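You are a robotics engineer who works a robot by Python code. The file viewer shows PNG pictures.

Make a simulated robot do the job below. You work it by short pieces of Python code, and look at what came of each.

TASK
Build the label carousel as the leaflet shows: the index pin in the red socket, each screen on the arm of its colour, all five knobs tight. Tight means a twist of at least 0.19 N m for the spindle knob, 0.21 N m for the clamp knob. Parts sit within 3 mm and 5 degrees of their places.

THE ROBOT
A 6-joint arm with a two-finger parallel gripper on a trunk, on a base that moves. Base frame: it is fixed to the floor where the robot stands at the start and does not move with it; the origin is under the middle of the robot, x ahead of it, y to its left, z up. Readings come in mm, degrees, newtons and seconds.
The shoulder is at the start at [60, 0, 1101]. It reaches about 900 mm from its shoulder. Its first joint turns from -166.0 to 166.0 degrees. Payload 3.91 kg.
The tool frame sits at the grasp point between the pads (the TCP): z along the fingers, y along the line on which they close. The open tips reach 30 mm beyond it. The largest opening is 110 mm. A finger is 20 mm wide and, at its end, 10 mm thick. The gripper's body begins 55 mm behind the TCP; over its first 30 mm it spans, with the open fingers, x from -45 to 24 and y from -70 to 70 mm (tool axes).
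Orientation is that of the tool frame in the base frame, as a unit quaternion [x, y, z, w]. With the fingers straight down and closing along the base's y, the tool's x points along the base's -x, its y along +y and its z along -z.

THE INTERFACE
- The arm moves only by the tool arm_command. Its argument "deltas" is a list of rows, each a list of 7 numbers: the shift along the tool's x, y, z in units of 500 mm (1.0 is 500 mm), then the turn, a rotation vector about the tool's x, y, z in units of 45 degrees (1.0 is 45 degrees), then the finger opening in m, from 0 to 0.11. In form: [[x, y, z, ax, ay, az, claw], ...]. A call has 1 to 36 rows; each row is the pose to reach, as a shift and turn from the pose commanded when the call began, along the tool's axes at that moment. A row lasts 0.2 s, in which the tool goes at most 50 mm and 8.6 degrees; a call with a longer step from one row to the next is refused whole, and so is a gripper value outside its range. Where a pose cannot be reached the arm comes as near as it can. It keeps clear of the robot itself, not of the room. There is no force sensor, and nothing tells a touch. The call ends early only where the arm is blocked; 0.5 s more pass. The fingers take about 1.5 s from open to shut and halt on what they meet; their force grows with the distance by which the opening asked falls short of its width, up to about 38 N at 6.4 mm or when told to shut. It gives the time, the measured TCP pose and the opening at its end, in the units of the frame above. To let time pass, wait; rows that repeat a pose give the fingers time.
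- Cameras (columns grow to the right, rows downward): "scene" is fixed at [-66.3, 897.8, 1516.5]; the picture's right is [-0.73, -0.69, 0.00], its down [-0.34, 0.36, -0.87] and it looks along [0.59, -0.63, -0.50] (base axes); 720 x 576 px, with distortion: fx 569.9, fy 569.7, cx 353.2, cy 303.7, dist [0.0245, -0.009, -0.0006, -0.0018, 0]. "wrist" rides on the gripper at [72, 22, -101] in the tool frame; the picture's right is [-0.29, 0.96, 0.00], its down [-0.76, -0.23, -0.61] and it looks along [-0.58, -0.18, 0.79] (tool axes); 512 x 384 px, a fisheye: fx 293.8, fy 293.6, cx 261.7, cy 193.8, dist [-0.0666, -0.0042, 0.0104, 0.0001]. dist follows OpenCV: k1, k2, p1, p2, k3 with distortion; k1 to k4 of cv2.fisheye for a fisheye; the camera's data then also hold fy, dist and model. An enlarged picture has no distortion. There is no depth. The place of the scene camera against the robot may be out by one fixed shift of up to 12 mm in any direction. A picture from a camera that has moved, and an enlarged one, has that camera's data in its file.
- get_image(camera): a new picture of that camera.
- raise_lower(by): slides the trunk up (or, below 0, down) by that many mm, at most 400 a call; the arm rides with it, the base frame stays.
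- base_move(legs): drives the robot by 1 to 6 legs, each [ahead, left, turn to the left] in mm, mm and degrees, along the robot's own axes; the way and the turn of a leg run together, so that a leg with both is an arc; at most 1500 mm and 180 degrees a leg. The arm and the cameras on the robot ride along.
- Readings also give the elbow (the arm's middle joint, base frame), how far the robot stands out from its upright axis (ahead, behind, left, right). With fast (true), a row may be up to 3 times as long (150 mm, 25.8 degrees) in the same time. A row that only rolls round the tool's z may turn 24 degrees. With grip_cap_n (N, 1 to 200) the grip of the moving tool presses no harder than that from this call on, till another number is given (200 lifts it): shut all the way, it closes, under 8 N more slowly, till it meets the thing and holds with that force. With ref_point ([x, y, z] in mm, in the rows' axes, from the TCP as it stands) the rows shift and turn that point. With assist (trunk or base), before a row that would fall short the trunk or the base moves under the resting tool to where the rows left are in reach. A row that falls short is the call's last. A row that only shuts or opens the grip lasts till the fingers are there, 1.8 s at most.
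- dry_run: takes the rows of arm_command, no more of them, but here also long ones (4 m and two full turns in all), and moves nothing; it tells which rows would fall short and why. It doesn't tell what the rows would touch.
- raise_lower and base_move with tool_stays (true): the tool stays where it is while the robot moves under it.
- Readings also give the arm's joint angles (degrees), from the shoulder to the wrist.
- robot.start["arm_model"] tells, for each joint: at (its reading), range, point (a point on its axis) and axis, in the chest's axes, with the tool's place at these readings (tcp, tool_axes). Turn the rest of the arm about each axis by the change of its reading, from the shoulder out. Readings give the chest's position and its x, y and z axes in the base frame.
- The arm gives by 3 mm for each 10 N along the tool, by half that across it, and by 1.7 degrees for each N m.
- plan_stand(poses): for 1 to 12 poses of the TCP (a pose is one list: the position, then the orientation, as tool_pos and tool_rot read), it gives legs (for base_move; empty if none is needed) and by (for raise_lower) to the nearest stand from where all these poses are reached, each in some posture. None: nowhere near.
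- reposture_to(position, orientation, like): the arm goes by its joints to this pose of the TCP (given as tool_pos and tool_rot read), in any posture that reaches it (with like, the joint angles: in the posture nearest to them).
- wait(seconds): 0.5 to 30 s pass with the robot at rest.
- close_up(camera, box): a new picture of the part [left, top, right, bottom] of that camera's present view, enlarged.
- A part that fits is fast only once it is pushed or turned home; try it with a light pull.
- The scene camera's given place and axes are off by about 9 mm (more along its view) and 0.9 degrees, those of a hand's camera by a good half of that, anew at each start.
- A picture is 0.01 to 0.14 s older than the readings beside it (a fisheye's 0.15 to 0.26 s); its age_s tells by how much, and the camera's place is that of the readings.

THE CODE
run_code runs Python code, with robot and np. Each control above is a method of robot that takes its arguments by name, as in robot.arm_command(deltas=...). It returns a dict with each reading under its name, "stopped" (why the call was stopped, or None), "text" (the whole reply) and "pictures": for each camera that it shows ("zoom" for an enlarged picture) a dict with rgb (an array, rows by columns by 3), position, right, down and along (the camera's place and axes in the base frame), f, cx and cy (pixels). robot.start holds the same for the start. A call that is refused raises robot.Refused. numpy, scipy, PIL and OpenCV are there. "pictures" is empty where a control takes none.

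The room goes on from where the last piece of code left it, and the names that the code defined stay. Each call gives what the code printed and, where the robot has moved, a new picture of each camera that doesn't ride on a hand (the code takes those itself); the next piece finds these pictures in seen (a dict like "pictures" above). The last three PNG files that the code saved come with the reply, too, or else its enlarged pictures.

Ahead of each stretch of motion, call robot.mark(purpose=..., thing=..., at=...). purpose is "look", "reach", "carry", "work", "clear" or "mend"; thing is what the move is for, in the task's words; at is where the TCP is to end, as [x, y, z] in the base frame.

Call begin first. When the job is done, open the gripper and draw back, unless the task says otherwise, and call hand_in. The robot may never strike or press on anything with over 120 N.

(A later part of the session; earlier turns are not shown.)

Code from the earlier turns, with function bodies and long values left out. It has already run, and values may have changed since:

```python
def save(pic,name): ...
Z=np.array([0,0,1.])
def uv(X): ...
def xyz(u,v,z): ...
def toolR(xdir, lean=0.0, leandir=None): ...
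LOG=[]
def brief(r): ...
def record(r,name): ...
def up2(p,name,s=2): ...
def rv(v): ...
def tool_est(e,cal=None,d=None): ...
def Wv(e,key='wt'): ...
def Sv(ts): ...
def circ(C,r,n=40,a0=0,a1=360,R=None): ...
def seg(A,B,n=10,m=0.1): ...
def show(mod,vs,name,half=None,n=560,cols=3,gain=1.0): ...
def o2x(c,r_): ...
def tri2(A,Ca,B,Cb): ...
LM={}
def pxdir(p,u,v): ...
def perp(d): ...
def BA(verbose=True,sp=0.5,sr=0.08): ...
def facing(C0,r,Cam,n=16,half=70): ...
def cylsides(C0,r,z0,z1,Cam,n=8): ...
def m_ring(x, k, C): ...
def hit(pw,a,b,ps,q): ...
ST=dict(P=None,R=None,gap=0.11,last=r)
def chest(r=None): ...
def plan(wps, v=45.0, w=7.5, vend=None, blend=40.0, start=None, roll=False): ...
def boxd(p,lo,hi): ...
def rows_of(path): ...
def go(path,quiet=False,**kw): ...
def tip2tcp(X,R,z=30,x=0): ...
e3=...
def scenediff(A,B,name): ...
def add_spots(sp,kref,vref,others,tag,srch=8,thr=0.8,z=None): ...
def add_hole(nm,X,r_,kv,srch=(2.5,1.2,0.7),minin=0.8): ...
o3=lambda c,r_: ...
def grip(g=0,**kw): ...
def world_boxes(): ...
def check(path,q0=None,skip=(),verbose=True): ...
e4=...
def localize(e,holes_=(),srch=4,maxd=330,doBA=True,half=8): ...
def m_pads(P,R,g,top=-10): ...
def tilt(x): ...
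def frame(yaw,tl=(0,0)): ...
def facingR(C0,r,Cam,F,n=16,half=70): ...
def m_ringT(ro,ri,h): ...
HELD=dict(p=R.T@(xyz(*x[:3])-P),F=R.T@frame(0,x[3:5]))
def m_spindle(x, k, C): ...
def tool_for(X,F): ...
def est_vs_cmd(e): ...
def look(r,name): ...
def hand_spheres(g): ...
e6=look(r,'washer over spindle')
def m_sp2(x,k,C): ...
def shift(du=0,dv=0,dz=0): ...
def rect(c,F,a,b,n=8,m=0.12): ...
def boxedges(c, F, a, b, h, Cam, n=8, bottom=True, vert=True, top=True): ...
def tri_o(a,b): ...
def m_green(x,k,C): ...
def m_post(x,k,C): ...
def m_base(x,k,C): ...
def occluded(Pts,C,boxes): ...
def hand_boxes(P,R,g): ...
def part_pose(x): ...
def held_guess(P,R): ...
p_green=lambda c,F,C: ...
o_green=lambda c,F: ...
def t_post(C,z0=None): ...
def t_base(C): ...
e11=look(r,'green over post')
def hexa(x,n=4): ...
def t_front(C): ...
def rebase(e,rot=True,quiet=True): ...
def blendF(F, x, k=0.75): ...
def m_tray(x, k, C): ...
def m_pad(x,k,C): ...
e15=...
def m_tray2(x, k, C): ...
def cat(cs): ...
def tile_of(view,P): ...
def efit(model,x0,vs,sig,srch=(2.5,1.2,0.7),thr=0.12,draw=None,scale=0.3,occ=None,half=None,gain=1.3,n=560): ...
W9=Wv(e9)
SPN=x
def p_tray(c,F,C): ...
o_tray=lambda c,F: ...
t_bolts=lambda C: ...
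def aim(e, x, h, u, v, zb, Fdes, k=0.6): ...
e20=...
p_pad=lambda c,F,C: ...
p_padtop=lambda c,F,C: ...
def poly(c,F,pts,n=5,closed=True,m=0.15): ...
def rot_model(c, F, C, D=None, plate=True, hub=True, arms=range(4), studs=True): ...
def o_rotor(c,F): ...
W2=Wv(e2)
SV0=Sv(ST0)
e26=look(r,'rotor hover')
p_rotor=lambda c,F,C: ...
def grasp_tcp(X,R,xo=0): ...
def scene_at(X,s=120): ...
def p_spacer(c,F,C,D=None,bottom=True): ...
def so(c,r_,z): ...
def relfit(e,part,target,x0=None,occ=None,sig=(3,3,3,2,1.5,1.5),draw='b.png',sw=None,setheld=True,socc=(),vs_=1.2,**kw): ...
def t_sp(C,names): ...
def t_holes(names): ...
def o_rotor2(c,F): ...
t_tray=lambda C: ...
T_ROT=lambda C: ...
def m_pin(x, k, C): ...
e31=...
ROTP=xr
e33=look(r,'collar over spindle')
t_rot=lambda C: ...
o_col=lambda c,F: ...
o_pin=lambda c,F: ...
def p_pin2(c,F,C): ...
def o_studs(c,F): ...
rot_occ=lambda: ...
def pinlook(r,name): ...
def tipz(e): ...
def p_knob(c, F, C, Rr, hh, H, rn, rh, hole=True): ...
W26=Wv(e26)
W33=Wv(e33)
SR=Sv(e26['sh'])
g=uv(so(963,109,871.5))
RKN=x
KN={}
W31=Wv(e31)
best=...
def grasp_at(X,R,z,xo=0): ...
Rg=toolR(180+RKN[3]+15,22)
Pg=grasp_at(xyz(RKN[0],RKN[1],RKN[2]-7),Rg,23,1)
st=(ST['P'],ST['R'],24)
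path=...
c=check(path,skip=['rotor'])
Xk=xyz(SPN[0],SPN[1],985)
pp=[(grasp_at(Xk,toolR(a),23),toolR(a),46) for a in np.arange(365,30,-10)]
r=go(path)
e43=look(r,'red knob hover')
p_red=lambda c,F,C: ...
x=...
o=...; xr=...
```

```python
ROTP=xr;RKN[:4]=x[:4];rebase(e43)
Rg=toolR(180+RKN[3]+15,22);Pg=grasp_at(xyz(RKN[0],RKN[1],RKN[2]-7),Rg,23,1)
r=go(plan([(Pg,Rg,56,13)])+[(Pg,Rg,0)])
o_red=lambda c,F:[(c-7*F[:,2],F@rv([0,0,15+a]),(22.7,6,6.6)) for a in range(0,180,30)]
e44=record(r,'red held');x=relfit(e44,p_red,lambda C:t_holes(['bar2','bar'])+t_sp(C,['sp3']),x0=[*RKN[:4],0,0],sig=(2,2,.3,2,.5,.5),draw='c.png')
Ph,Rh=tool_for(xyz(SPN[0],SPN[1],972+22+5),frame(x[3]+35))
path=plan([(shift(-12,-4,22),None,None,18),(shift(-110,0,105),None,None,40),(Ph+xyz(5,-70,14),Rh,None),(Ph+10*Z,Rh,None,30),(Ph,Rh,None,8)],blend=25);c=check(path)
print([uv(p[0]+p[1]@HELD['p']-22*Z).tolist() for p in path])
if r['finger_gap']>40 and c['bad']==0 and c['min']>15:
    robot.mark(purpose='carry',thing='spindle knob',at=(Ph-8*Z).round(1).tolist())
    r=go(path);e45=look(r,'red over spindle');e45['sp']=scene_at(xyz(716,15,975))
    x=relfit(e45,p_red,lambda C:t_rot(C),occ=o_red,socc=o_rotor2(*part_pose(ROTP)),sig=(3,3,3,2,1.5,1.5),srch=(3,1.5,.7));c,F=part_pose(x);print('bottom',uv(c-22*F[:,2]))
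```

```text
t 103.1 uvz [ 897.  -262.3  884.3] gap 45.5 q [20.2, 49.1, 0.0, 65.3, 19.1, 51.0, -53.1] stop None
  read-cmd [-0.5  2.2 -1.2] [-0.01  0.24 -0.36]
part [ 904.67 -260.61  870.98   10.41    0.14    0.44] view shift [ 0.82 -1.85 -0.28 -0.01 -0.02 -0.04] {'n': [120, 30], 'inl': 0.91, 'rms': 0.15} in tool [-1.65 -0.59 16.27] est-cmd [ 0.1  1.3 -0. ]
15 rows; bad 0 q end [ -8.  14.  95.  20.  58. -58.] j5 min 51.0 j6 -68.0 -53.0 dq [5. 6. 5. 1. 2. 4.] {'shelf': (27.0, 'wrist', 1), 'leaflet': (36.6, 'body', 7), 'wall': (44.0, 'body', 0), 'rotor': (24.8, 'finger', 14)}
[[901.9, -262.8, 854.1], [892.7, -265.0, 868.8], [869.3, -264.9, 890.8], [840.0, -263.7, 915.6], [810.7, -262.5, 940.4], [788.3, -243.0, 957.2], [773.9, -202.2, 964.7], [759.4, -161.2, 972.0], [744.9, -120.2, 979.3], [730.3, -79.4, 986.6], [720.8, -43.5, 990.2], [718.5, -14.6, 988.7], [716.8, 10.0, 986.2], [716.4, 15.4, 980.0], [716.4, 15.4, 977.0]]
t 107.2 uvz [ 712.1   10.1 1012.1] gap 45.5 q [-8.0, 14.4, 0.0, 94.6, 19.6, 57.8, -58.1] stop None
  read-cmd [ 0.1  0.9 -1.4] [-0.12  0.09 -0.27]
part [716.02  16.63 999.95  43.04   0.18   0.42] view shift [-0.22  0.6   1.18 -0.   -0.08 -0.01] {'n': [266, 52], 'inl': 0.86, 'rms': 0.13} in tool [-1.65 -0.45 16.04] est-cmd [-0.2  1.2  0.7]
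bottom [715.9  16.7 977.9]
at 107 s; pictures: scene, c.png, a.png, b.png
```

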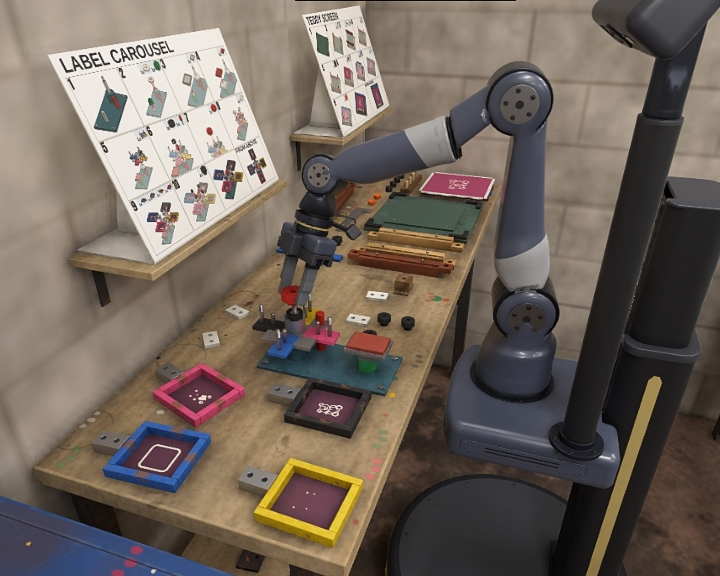

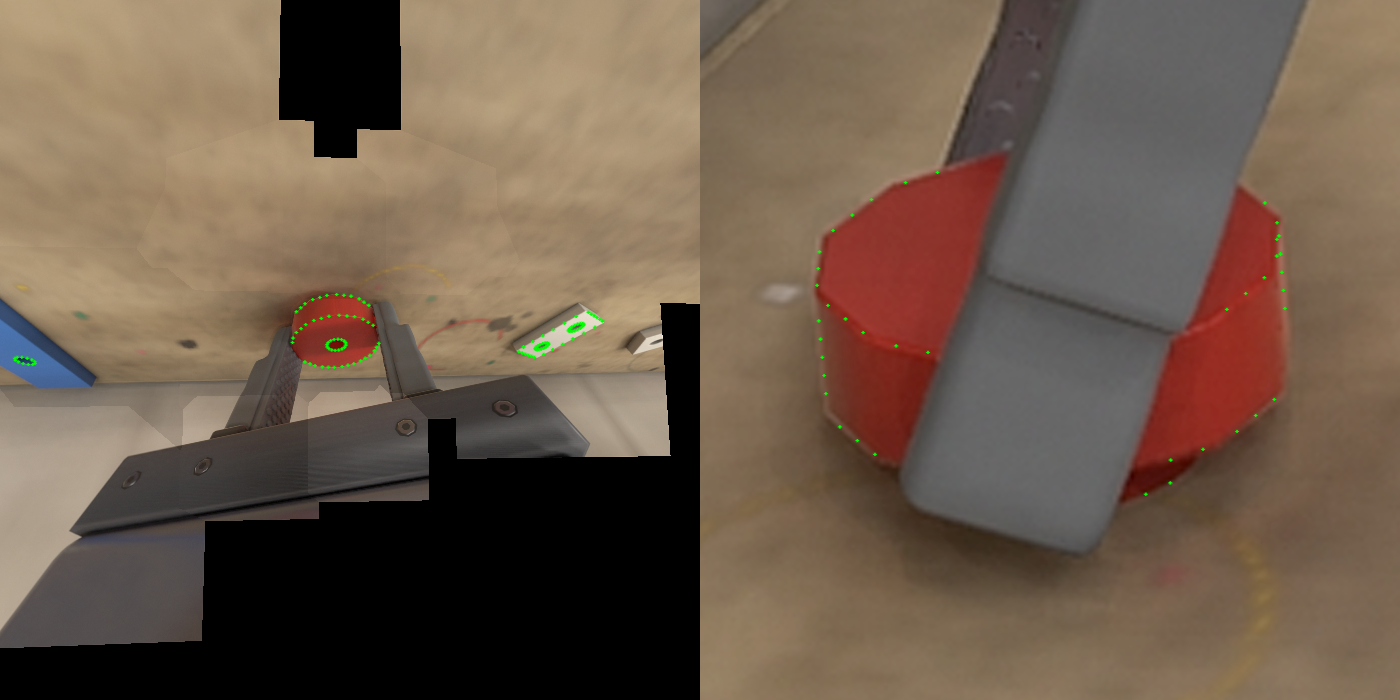

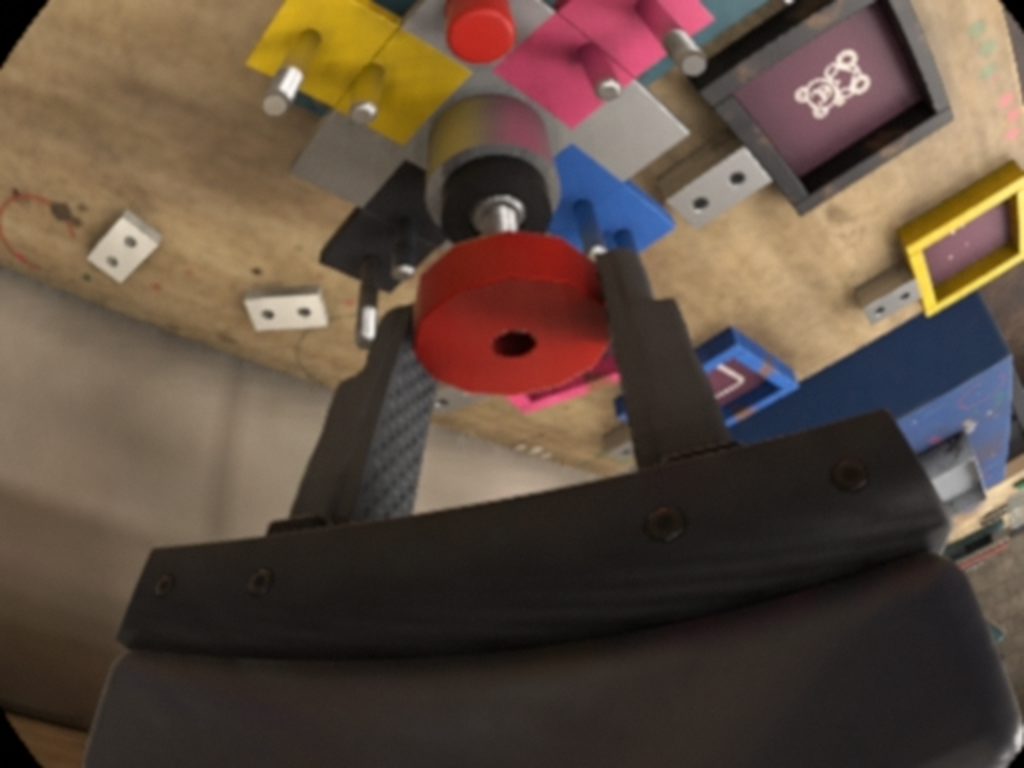

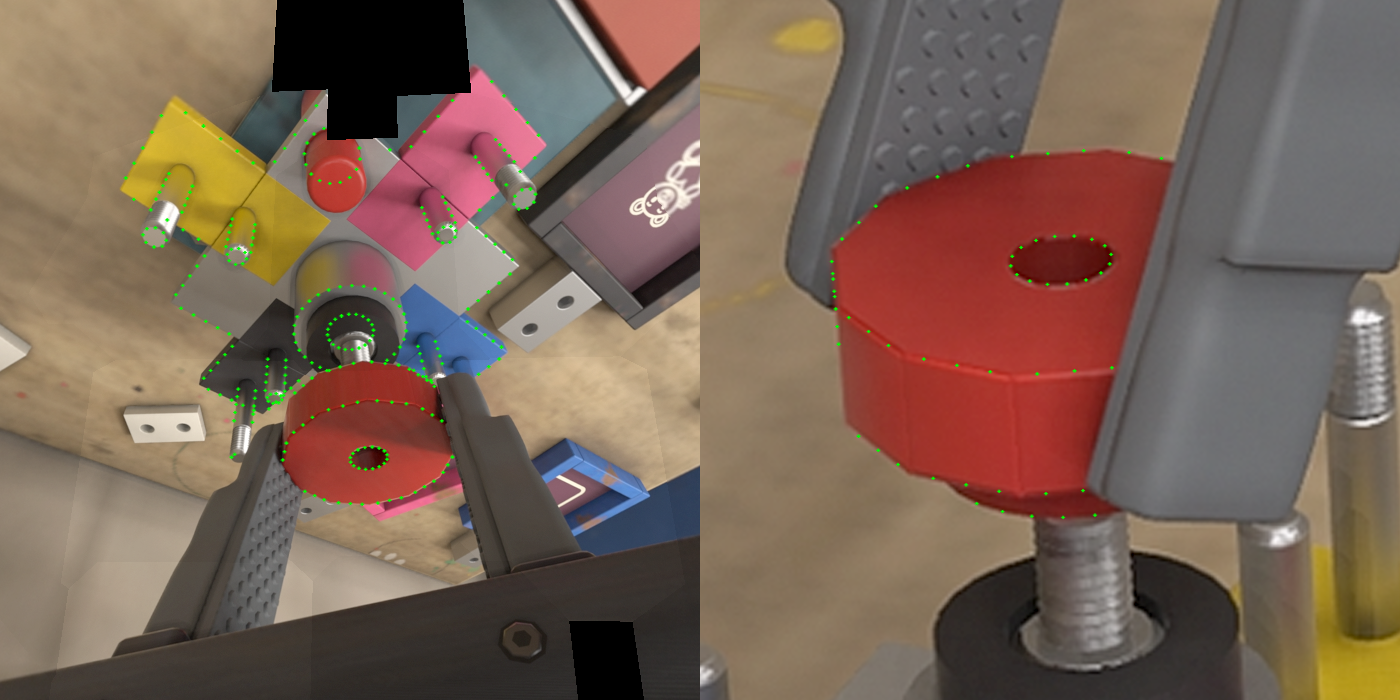

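```python
def redlook(r,name,**kw):
    e=record(r,name);e['sp']=scene_at(xyz(716,15,970))
    x=relfit(e,p_red,lambda C:t_rot(C),occ=o_red,socc=o_rotor2(*part_pose(ROTP)),srch=(3,1.5,.7),**{'sig':(3,3,3,5,1.5,1.5),**kw});c,F=part_pose(x);print('bottom',uv(c-22*F[:,2]));return e,x
P1,R1=aim(e45,x,22,SPN[0]+0.1,SPN[1],974,frame(x[3]),0.7)
r=go([(P1+1*Z,R1,0),(P1,R1,0),(P1-2*Z,R1,0),(P1-4*Z,R1,0),(P1-6*Z,R1,0)]);e46,x=redlook(r,'red on tip')
```

```text
t 108.6 uvz [ 711.8    9.  1003.8] gap 45.5 q [-7.7, 14.8, 0.0, 95.9, 20.4, 55.8, -59.3] stop None
  read-cmd [-0.4 -0.3 -0.5] [ 0.43  0.02 -0.11]
part [716.78  16.48 990.97  43.46   0.64  -0.21] view shift [ 0.23 -0.38  2.52 -0.09 -0.09 -0.04] {'n': [218, 26], 'inl': 0.78, 'rms': 0.16} in tool [-2.62 -0.41 17.8 ] est-cmd [-0.6 -0.3  2.2]
bottom [716.9  16.7 969. ]
at 109 s; pictures: scene, b.png
```

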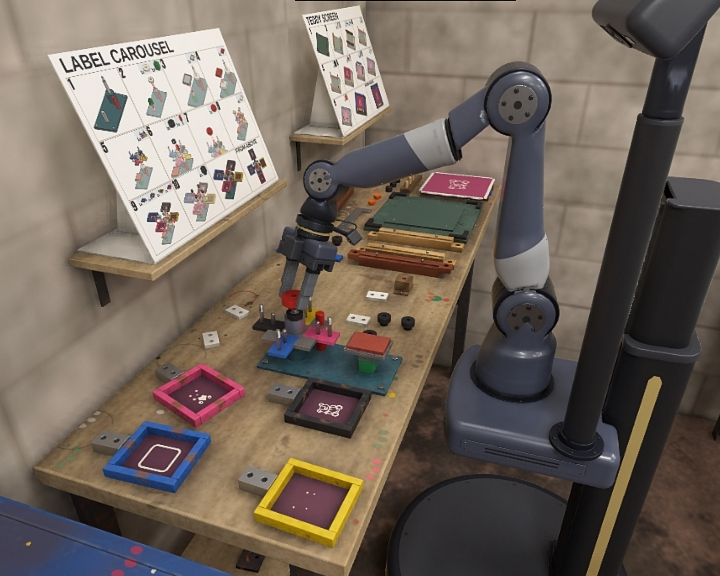

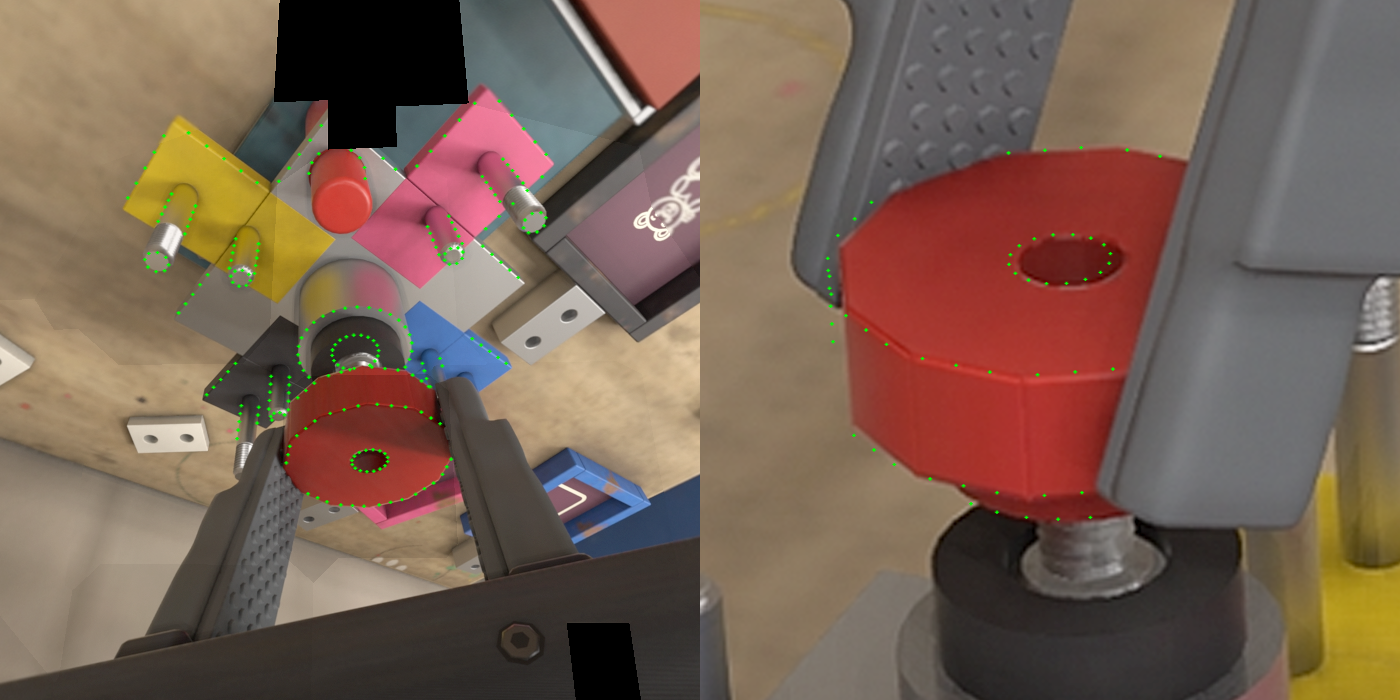

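```python
def rigidfit(e,part,target,occ=None,socc=(),srch=(4,2,1),**kw):
    # the part rides with the tool as HELD says; only the tool's true pose is sought
    P,R=tool_est(e);vs=[Wv(e),Sv(e.get('sp',e['sh']))]
    def m(x,k,C):
        d=xyz(*x[:3]);Q=rv(x[3:6])
        if k: return part(P+d+Q@R@HELD['p'],Q@R@HELD['F'],C) if part else []
        return [((a-P-d)@Q+P,t) for a,t in target(P+d+Q@(C-P))]
    ob=hand_boxes(P,R,e['gap'])+(occ(P+R@HELD['p'],R@HELD['F']) if occ else [])+list(socc)
    x,o=efit(m,np.zeros(6),vs,[1.5,1.5,1.5,.08,.08,.08],occ=ob,srch=srch,**kw)
    e['d']=e.get('d',np.zeros(6))+np.r_[xyz(*x[:3]),x[3:]];return x,o
def heldfit(e,part,target,occ=None,socc=(),sig=(1,1,1,2,1.5,1.5),thr=0.1,**kw):
    x,o=rigidfit(e,part,target,occ,socc,thr=thr);P,R=tool_est(e);print('rigid',held_guess(P,R).round(2),x.round(2),o)
    return relfit(e,part,target,occ=occ,socc=socc,sig=sig,thr=thr,srch=(1.2,.7),**kw)
P,R=tool_est(e45);c,F=part_pose(np.array([716.02,16.63,999.95,43.04,0.18,0.42]));HELD.update(p=R.T@(c-P),F=R.T@F)
def t_rot(C): return rot_model(*part_pose(ROTP),C,hub=False)+[circ(xyz(ROTP[0],ROTP[1],ROTP[2]+30.47),20.08,32)]
o_fixed=lambda:o_rotor2(*part_pose(ROTP))+[(xyz(680.2,-20.7,927.5),frame(a),(8,3.3,12)) for a in(0,45,90,135)]+o_col(xyz(716.5,15.4,955.7),frame(0))
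def redlook(r,name,**kw):
    e=record(r,name);e['sp']=scene_at(xyz(716,15,970))
    x=heldfit(e,p_red,t_rot,occ=o_red,socc=o_fixed(),**kw);c,F=part_pose(x);print('bottom',uv(c-22*F[:,2]));return e,x
e46['d']=np.zeros(6);x=heldfit(e46,p_red,t_rot,occ=o_red,socc=o_fixed());c,F=part_pose(x);print('bottom',uv(c-22*F[:,2]))
```

```text
rigid [716.15  15.25 992.03  42.98   0.37   0.23] [ 0.41 -0.25  2.33 -0.16 -0.03 -0.05] {'n': [172, 10], 'inl': 0.74, 'rms': 0.17}
part [716.49  15.95 991.68  42.81   0.88   0.29] view shift [-0.22 -0.06  0.46  0.01 -0.1   0.  ] {'n': [243, 19], 'inl': 0.82, 'rms': 0.16} in tool [-2.21 -0.5  17.15] est-cmd [-0.6 -0.3  2.5]
bottom [716.4  16.3 969.7]
at 109 s; pictures: b.png
```

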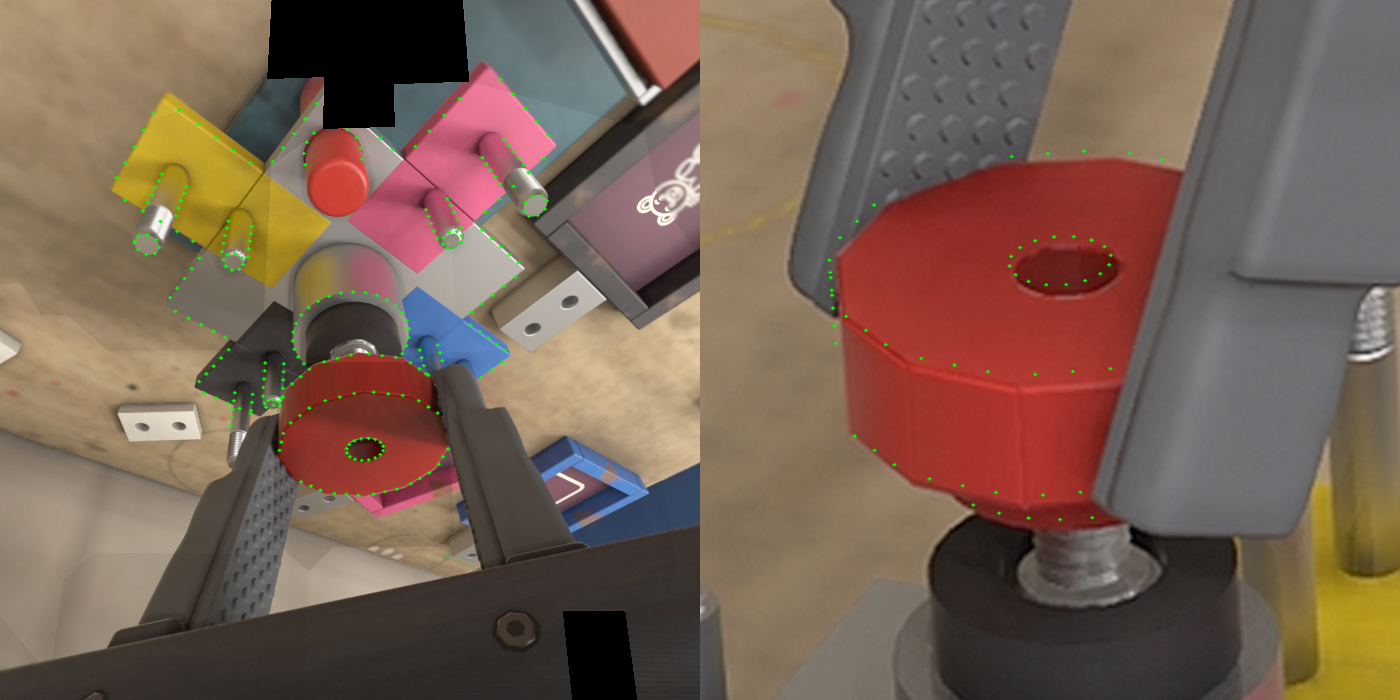

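```python
_go=go
def go(path,quiet=False,settle=True,**kw):
    prev=path[-2][0] if len(path)>1 else ST['P']
    if settle and (np.linalg.norm(path[-1][0]-prev)>0.25 or (len(path)>1 and np.linalg.norm(path[-1][1]-path[-2][1])>0.005)): path=path+[path[-1]]
    return _go(path,quiet,**kw)
r=robot.wait(seconds=0.5);ST['last']=r;brief(r)
P,R=tool_est(e45);c,F=part_pose(np.array([716.02,16.63,999.95,43.04,0.18,0.42]));HELD.update(p=R.T@(c-P),F=R.T@F)
e47,x=redlook(r,'red on tip 2')
```

```text
t 109.1 uvz [ 711.8    9.  1003.7] gap 45.5 q [-7.7, 14.8, 0.0, 95.9, 20.4, 55.8, -59.3] stop None
rigid [716.12  15.08 990.02  43.03   0.42   0.16] [ 0.36 -0.39  0.35 -0.05 -0.07  0.01] {'n': [183, 46], 'inl': 0.89, 'rms': 0.14}
part [716.22  15.11 990.01  42.78   0.54   0.13] view shift [-0.1  -0.02  0.1   0.01 -0.05  0.  ] {'n': [248, 51], 'inl': 0.95, 'rms': 0.14} in tool [-1.74 -0.59 16.2 ] est-cmd [-0.5 -0.4  0.1]
bottom [716.2  15.3 968. ]
at 109 s; pictures: scene, b.png
```

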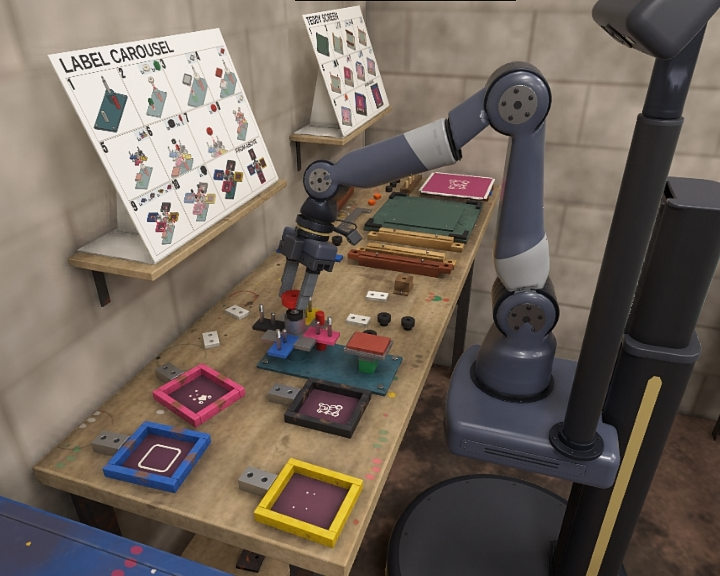

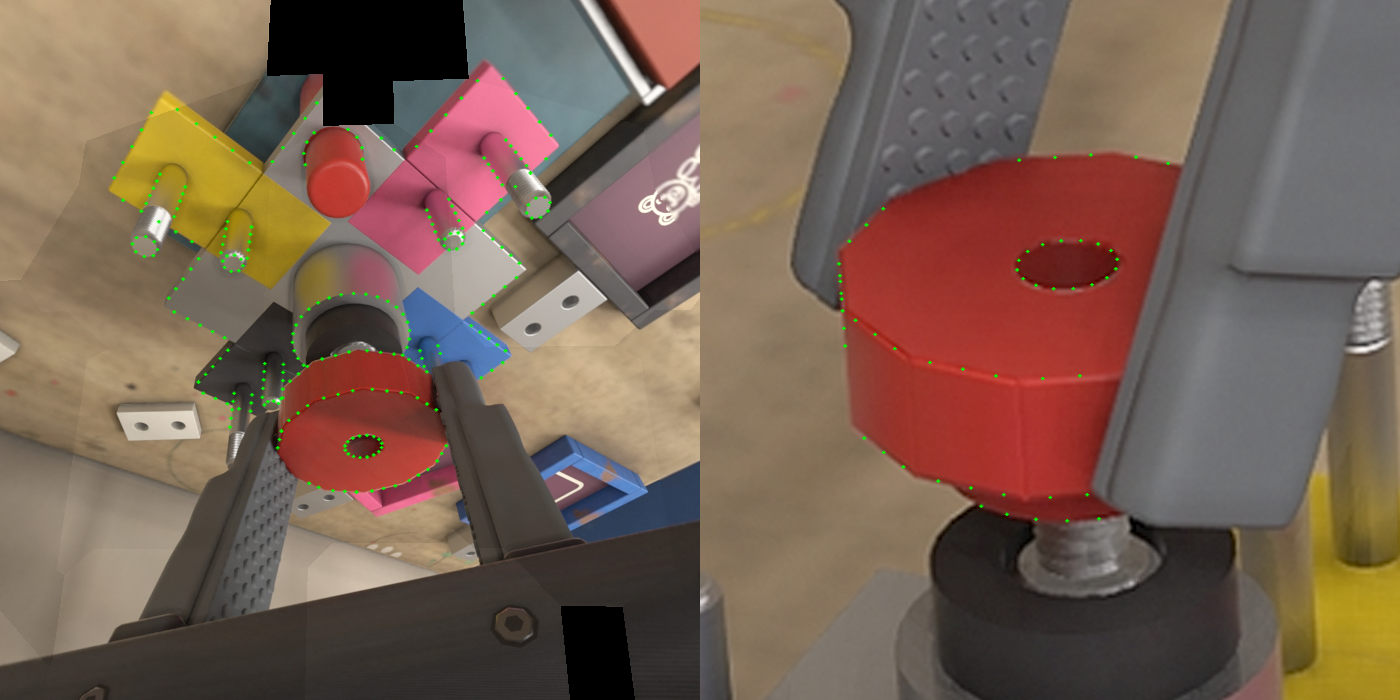

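```python
def go(path,quiet=False,settle=True,**kw):
    prev=path[-2] if len(path)>1 else (ST['P'],ST['R'])
    if settle and (np.linalg.norm(path[-1][0]-prev[0])>0.15 or np.linalg.norm(path[-1][1]-prev[1])>0.005): path=path+[path[-1]]*2
    return _go(path,quiet,**kw)
r=go([(shift(0.2,0.1,-2),ST['R'],0),(shift(0.2,0.1,-4),ST['R'],0)]);e48,x=redlook(r,'red lower')
```

```text
t 110.0 uvz [711.3  10.2 999.6] gap 45.5 q [-8.0, 15.2, 0.0, 96.0, 19.9, 55.4, -59.0] stop None
  read-cmd [-1.   0.9 -0.7] [-0.15 -0.03 -0.05]
rigid [716.38  15.38 986.75  42.81   0.09   0.15] [ 0.15 -0.6   0.89 -0.02 -0.05 -0.03] {'n': [174, 46], 'inl': 0.88, 'rms': 0.13}
part [716.35  15.38 986.77  42.89   0.13   0.12] view shift [-0.02  0.02  0.05 -0.01 -0.02 -0.01] {'n': [233, 50], 'inl': 0.92, 'rms': 0.13} in tool [-1.71 -0.58 16.22] est-cmd [-0.6 -0.1  0.9]
bottom [716.3  15.4 964.8]
at 110 s; pictures: scene, b.png
```

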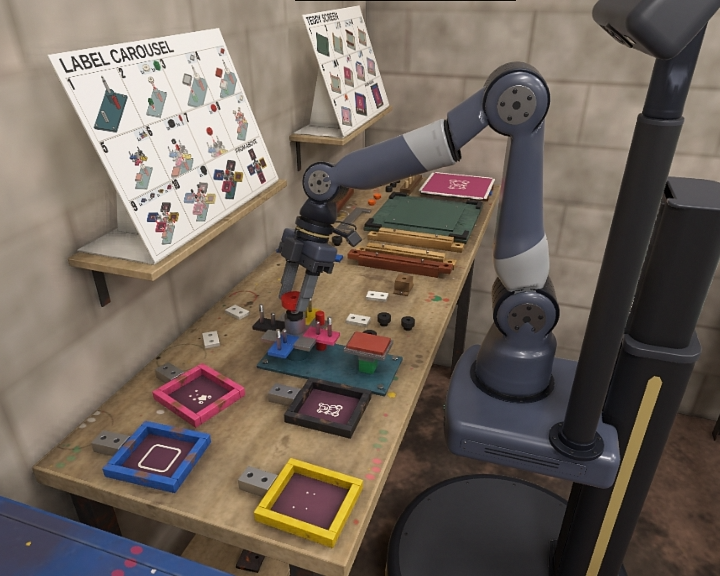

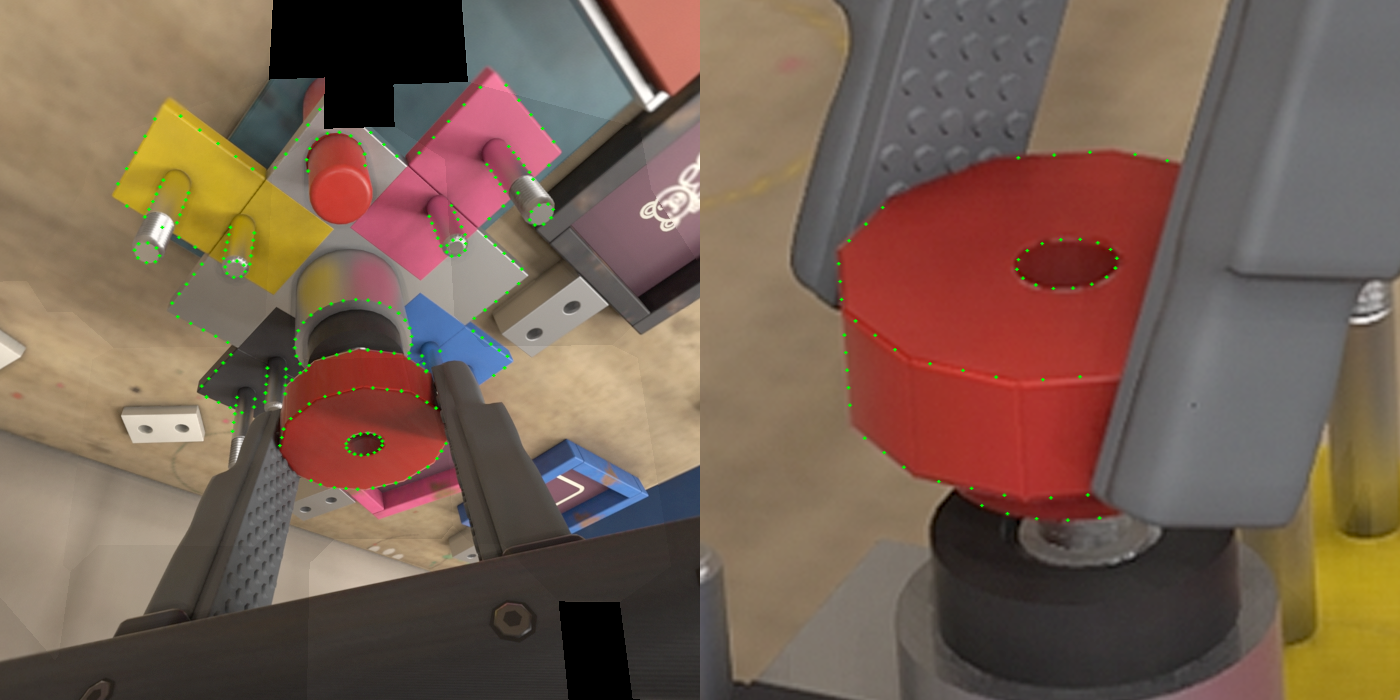

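```python
def twist_path(ang,dz,step=7.5,centre=None,gap=0,dz0=0.,ease=True):
    c0=ST['P']+ST['R']@HELD['p'] if centre is None else centre;n=int(np.ceil(abs(ang)/step))+(1 if ease else 0)
    w=np.ones(n)
    if ease and n>2: w[0]=w[-1]=0.5
    s=np.cumsum(w)/w.sum();out=[]
    for i,t in enumerate(s):
        Q=rv([0,0,ang*t]);out.append((c0+Q@(ST['P']-c0)+(dz*t+dz0*min(1,(i+1)/2))*Z,Q@ST['R'],gap))
    return out
path=twist_path(-110,-0.8,dz0=-1.2);c=check(path,skip=['rotor'])
robot.mark(purpose='work',thing='spindle knob',at=path[-1][0].round(1).tolist())
r=go(path);e49,x=redlook(r,'red turned 110');up2(e49['w'],'a.png')
```

```text
16 rows; bad 0 q end [-28.  21.  88. -23.  69.  88.] j5 min 46.0 j6 -59.0 88.0 dq [ 2.  1.  2.  5.  3. 12.] {}
t 113.7 uvz [709.8  19.7 997. ] gap 45.5 q [-27.5, 21.1, 0.0, 89.1, -23.5, 68.1, 88.9] stop None
  read-cmd [-2.8 -2.3 -1.3] [-0.06 -0.09 -0.44]
rigid [716.02  16.07 983.92 -67.38   0.12  -0.34] [-0.37  2.11  0.48 -0.09  0.04  0.1 ] {'n': [174, 57], 'inl': 0.89, 'rms': 0.14}
part [715.81  16.51 984.12 -66.76   0.52   0.51] view shift [ 0.    0.03  0.01 -0.03 -0.01  0.02] {'n': [238, 58], 'inl': 0.93, 'rms': 0.13} in tool [-1.35 -0.49 15.88] est-cmd [-0.9  0.6  0.1]
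bottom [715.6  16.7 962.1]
at 114 s; pictures: scene, b.png, a.png
```

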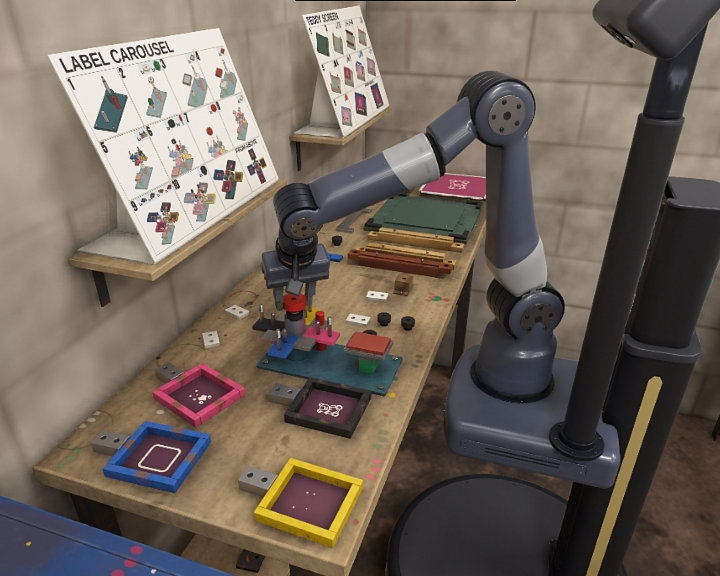

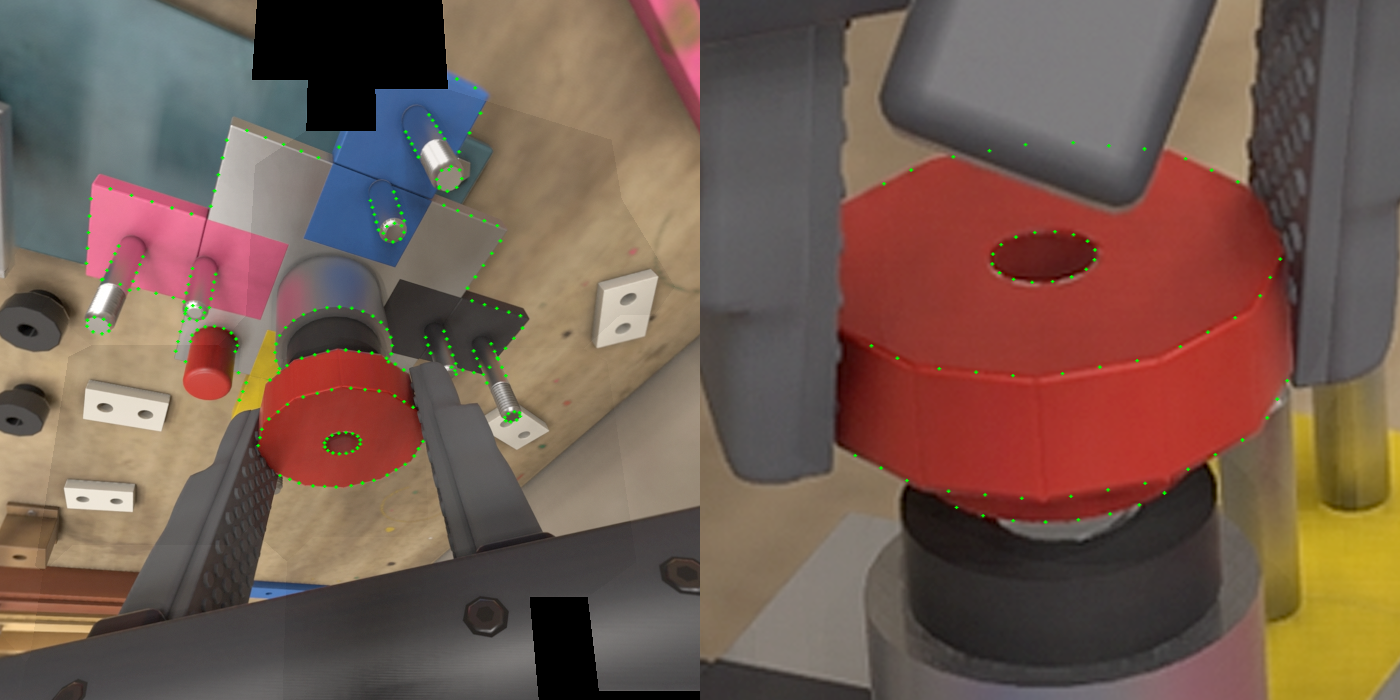

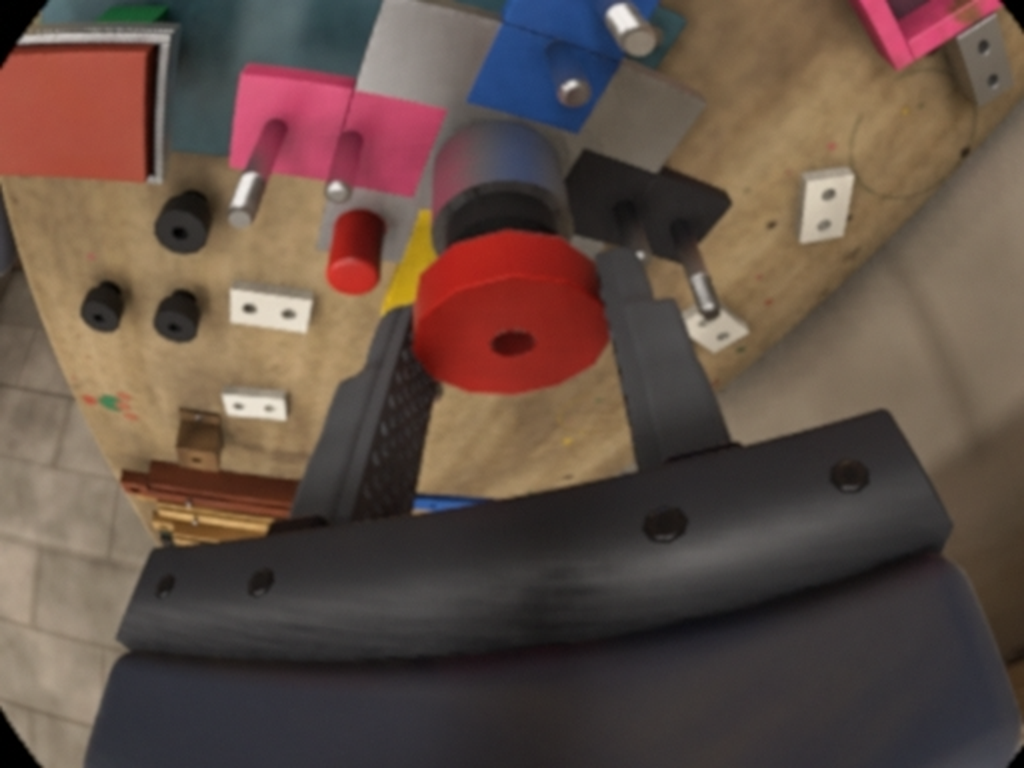

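```python
r=go([(shift(0.4,-0.6,-1.5),ST['R'],0),(shift(0.4,-0.6,-3),ST['R'],0)]);e50,x=redlook(r,'red lower 2')
```

```text
t 114.6 uvz [709.9  19.8 997. ] gap 45.5 q [-27.5, 21.2, 0.0, 89.0, -23.6, 68.1, 88.9] stop None
  read-cmd [-3.2 -1.6  1.7] [-0.08 -0.09 -0.33]
rigid [715.76  16.52 984.14 -66.89   0.53   0.45] [-0.42  2.12  0.54 -0.05 -0.01  0.01] {'n': [173, 56], 'inl': 0.88, 'rms': 0.13}
part [715.74  16.59 984.18 -66.78   0.47   0.43] view shift [ 0.02  0.03 -0.01 -0.04 -0.   -0.01] {'n': [236, 59], 'inl': 0.92, 'rms': 0.12} in tool [-1.32 -0.48 15.81] est-cmd [-1.3  1.2  3.1]
bottom [715.6  16.8 962.2]
at 115 s; pictures: scene, b.png
```

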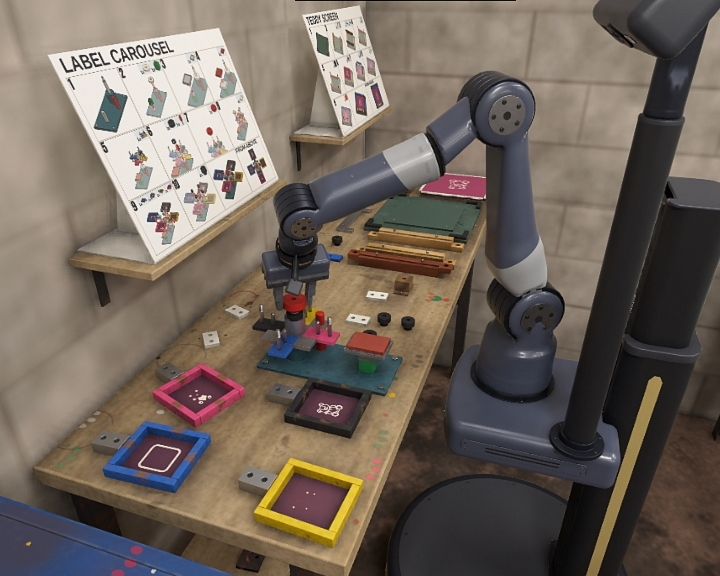

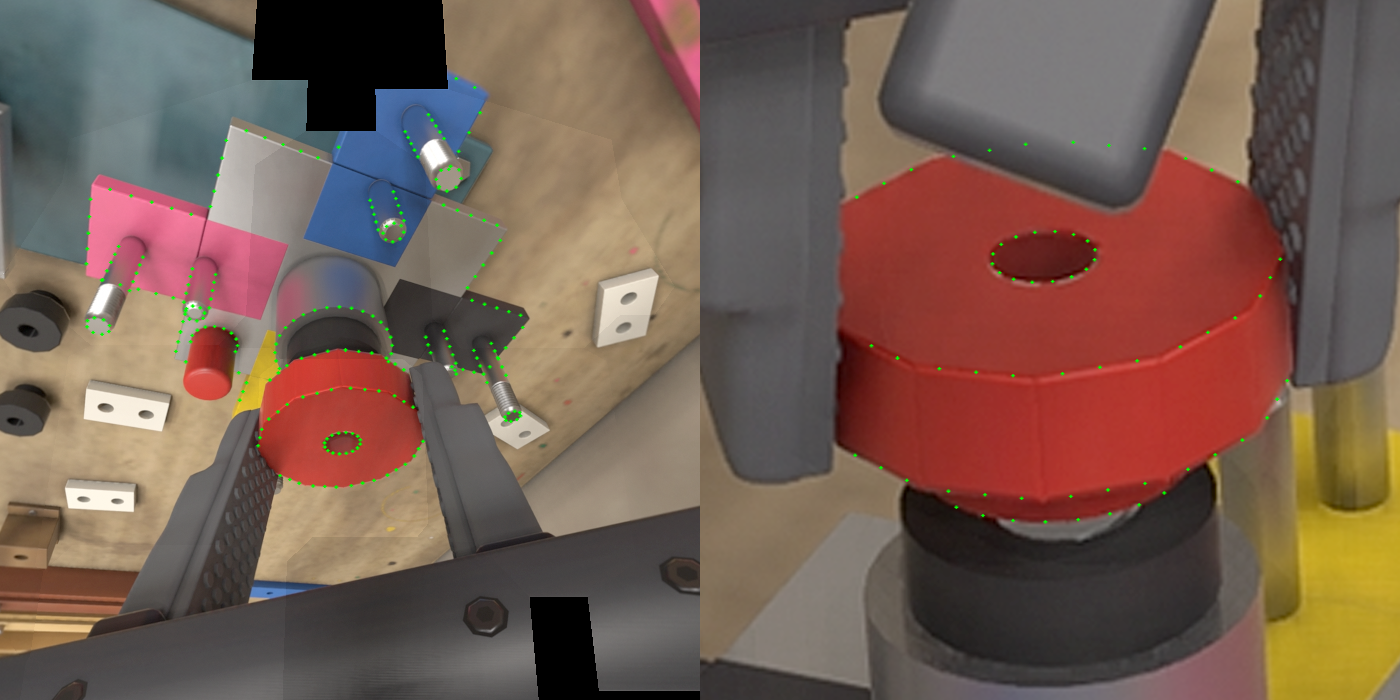

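```python
KX=xyz(SPN[0]+0.05,SPN[1],0);kz=983.7;kyaw=x[3]
def roll_rows(ang,dz=0.,step=22.,gap=0,ease=True):
    n=int(np.ceil(abs(ang)/step))+(1 if ease else 0);w=np.ones(n)
    if ease and n>2: w[0]=w[-1]=0.5
    s=np.cumsum(w)/w.sum();P0,R0_=ST['P'],ST['R']
    return [(P0-R0_[:,2]*dz*t,R0_@rv([0,0,-ang*t]),gap) for t in s]
robot.mark(purpose='work',thing='spindle knob',at=(KX+(kz+16)*Z).round(1).tolist())
r=go([(shift(-0.4,0.6,3),ST['R'],0),(shift(-0.4,0.6,3),ST['R'],60)],quiet=True,settle=False)
ST['P']=ST['P']+xyz(-0.3,0,0)
xd=(kyaw+15+90)%30+330;print(xd)
Rv=toolR(155);Pv=grasp_at(KX+(kz-14)*Z,Rv,30)
path=plan([(Pv,Rv,60)],w=8.2);st=path[-1];P0,R0_=ST['P'],ST['R'];ST['P'],ST['R']=st[0],st[1];path2=roll_rows(xd-155,gap=60);ST['P'],ST['R']=P0,R0_
c=check(path+path2,skip=['rotor'])
r=go(path+path2);e51=record(r,'red regrip');e51['sp']=scene_at(xyz(716,15,970));up2(e51['w'],'a.png')
x=relfit(e51,p_red,t_rot,x0=[SPN[0],SPN[1],kz,kyaw,0,0],occ=o_red,socc=o_fixed(),sig=(1,1,2,3,1,1),srch=(3,1.5,.7),setheld=False)
```

```text
338.22202314785227
16 rows; bad 0 q end [ -16.   23.   83.    0.   74. -140.] j5 min 68.0 j6 -140.0 89.0 dq [ 3.  1.  2.  6.  2. 20.] {'shelf': (19.4, 'cam', 15), 'leaflet': (25.1, 'cam', 15)}
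t 119.2 uvz [717.7  16.3 999.3] gap 60.6 q [-16.3, 23.3, 0.0, 82.8, 0.1, 74.0, -140.7] stop None
  read-cmd [ 1.2  0.3 -0.4] [-0.12  0.11  0.17]
part [716.24  15.94 983.68 -67.22  -0.02   0.36] view shift [ 2.35 -0.56  1.03  0.02 -0.06 -0.16] {'n': [197, 69], 'inl': 0.86, 'rms': 0.16} in tool [-3.24  0.76 17.27] est-cmd [ 3.2 -0.6  1.2]
at 119 s; pictures: scene, a.png, b.png
```

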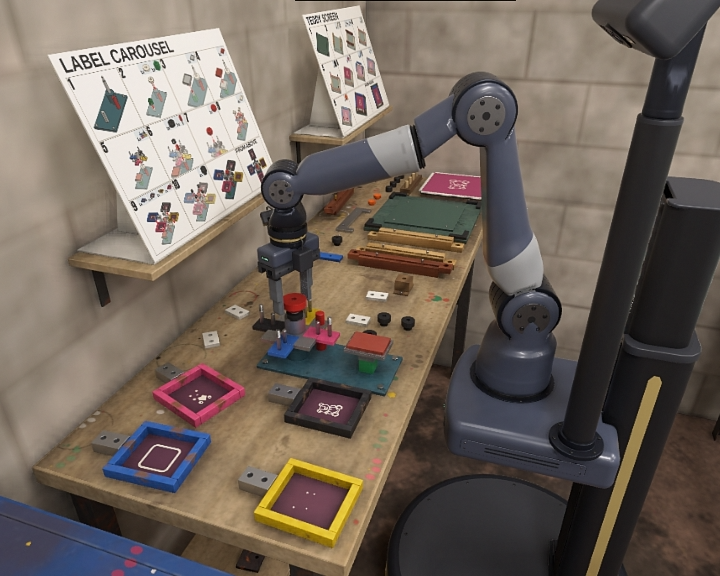

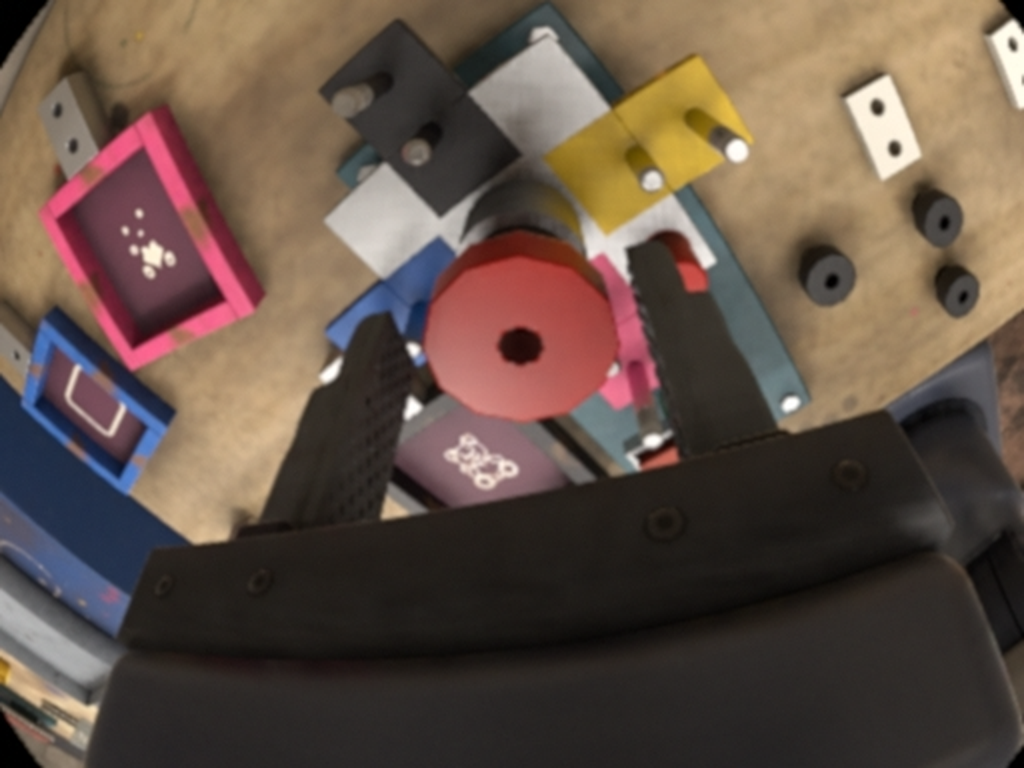

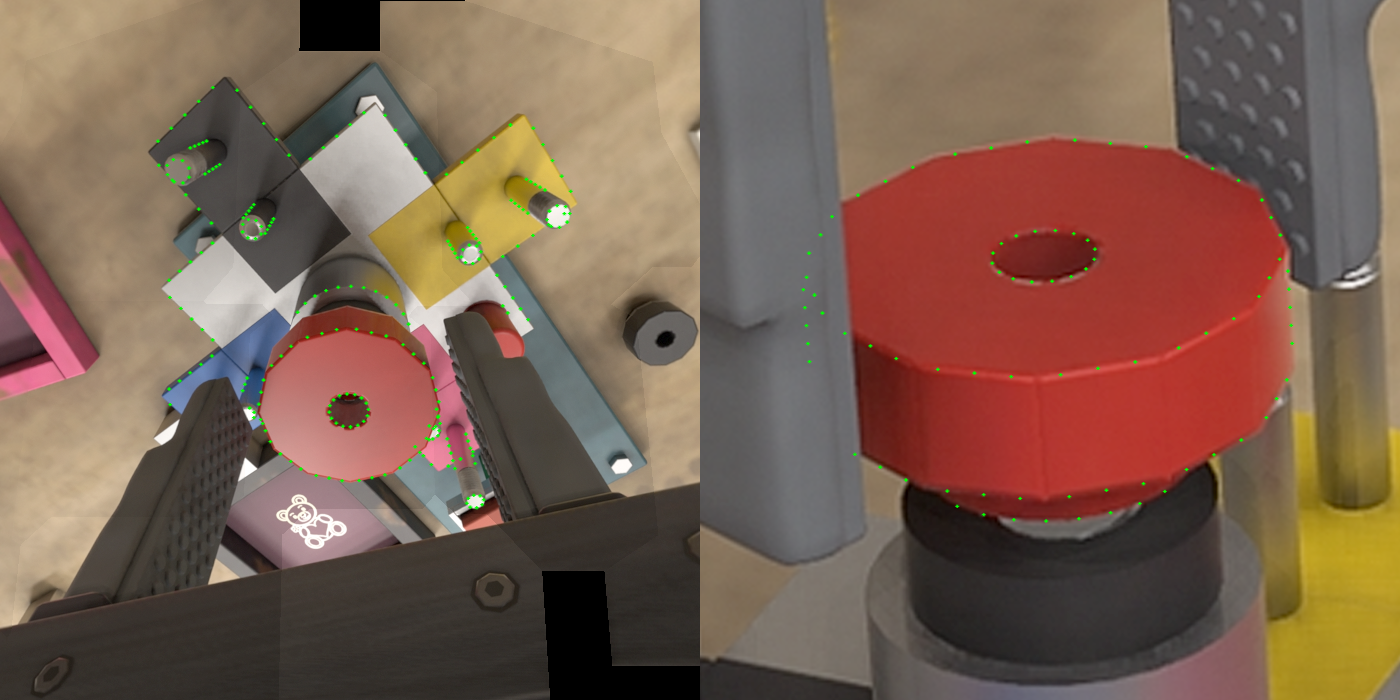

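```python
A=[];b=[];A2=[];b2=[]
for e in LOG[2:]:
    if 'd' not in e: continue
    P,R=tool_est(e);A.append(np.c_[np.eye(3),R][:2]);b.append((e['d'][:3])[:2]);b2.append((P-e['P'])[:2])
A=np.concatenate(A)[:,[0,1,3,4]]
for bb in (b,b2):
    bb=np.concatenate(bb);s=np.linalg.lstsq(A,bb,rcond=None)[0];res=A@s-bb;print(s.round(2),res.std().round(2),np.sqrt(np.diag(np.linalg.inv(A.T@A))).round(2)*res.std().round(1))
# where do the pads stand in my frame, by the scene camera?
def padfit(e,g=None):
    P,R=tool_est(e);g=e['gap'] if g is None else g;sv=Sv(e.get('sp',e['sh']))
    def m(x,k,C):
        o=[]
        for sy in(-1,1):
            if k==1 and ((C-P)@R[:,1])*sy>0: continue
            c=[P+R@(np.array([sx*x[3],sy*(g/2+x[4]),z])+x[:3]) for sx,z in((1,0),(1,30),(-1,30),(-1,0))];o+=[seg(c[i],c[i+1],8,.1) for i in range(3)]
        return o
    return efit(m,[-.6,-.3,.8,9.6,.3],[Wv(e),sv],[1.5,1.5,1.5,.5,.5],srch=(1.2,.7,.4),thr=0.06,draw='a.png',n=800)
for e in(e15,e26,e31,e20): x_,o=padfit(e);print(e['name'],x_.round(2),o)
```

```text
[ 0.66  0.97  1.11 -0.2 ] 0.87 [0.243 0.243 0.243 0.243]
[1.15 0.85 1.26 0.32] 0.88 [0.243 0.243 0.243 0.243]
tray hover [-0.82 -0.39  0.82  9.75  0.78] {'n': [44, 24], 'inl': 0.94, 'rms': 0.12}
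rotor hover [-0.95 -0.77  1.95  9.93  0.7 ] {'n': [47, 24], 'inl': 0.99, 'rms': 0.12}
collar hover [-2.15 -1.17  2.52  9.76  0.78] {'n': [46, 23], 'inl': 0.96, 'rms': 0.14}
pad hover [-1.26 -0.61  2.03  9.77  0.93] {'n': [41, 24], 'inl': 0.9, 'rms': 0.09}
at 119 s; pictures: a.png
```

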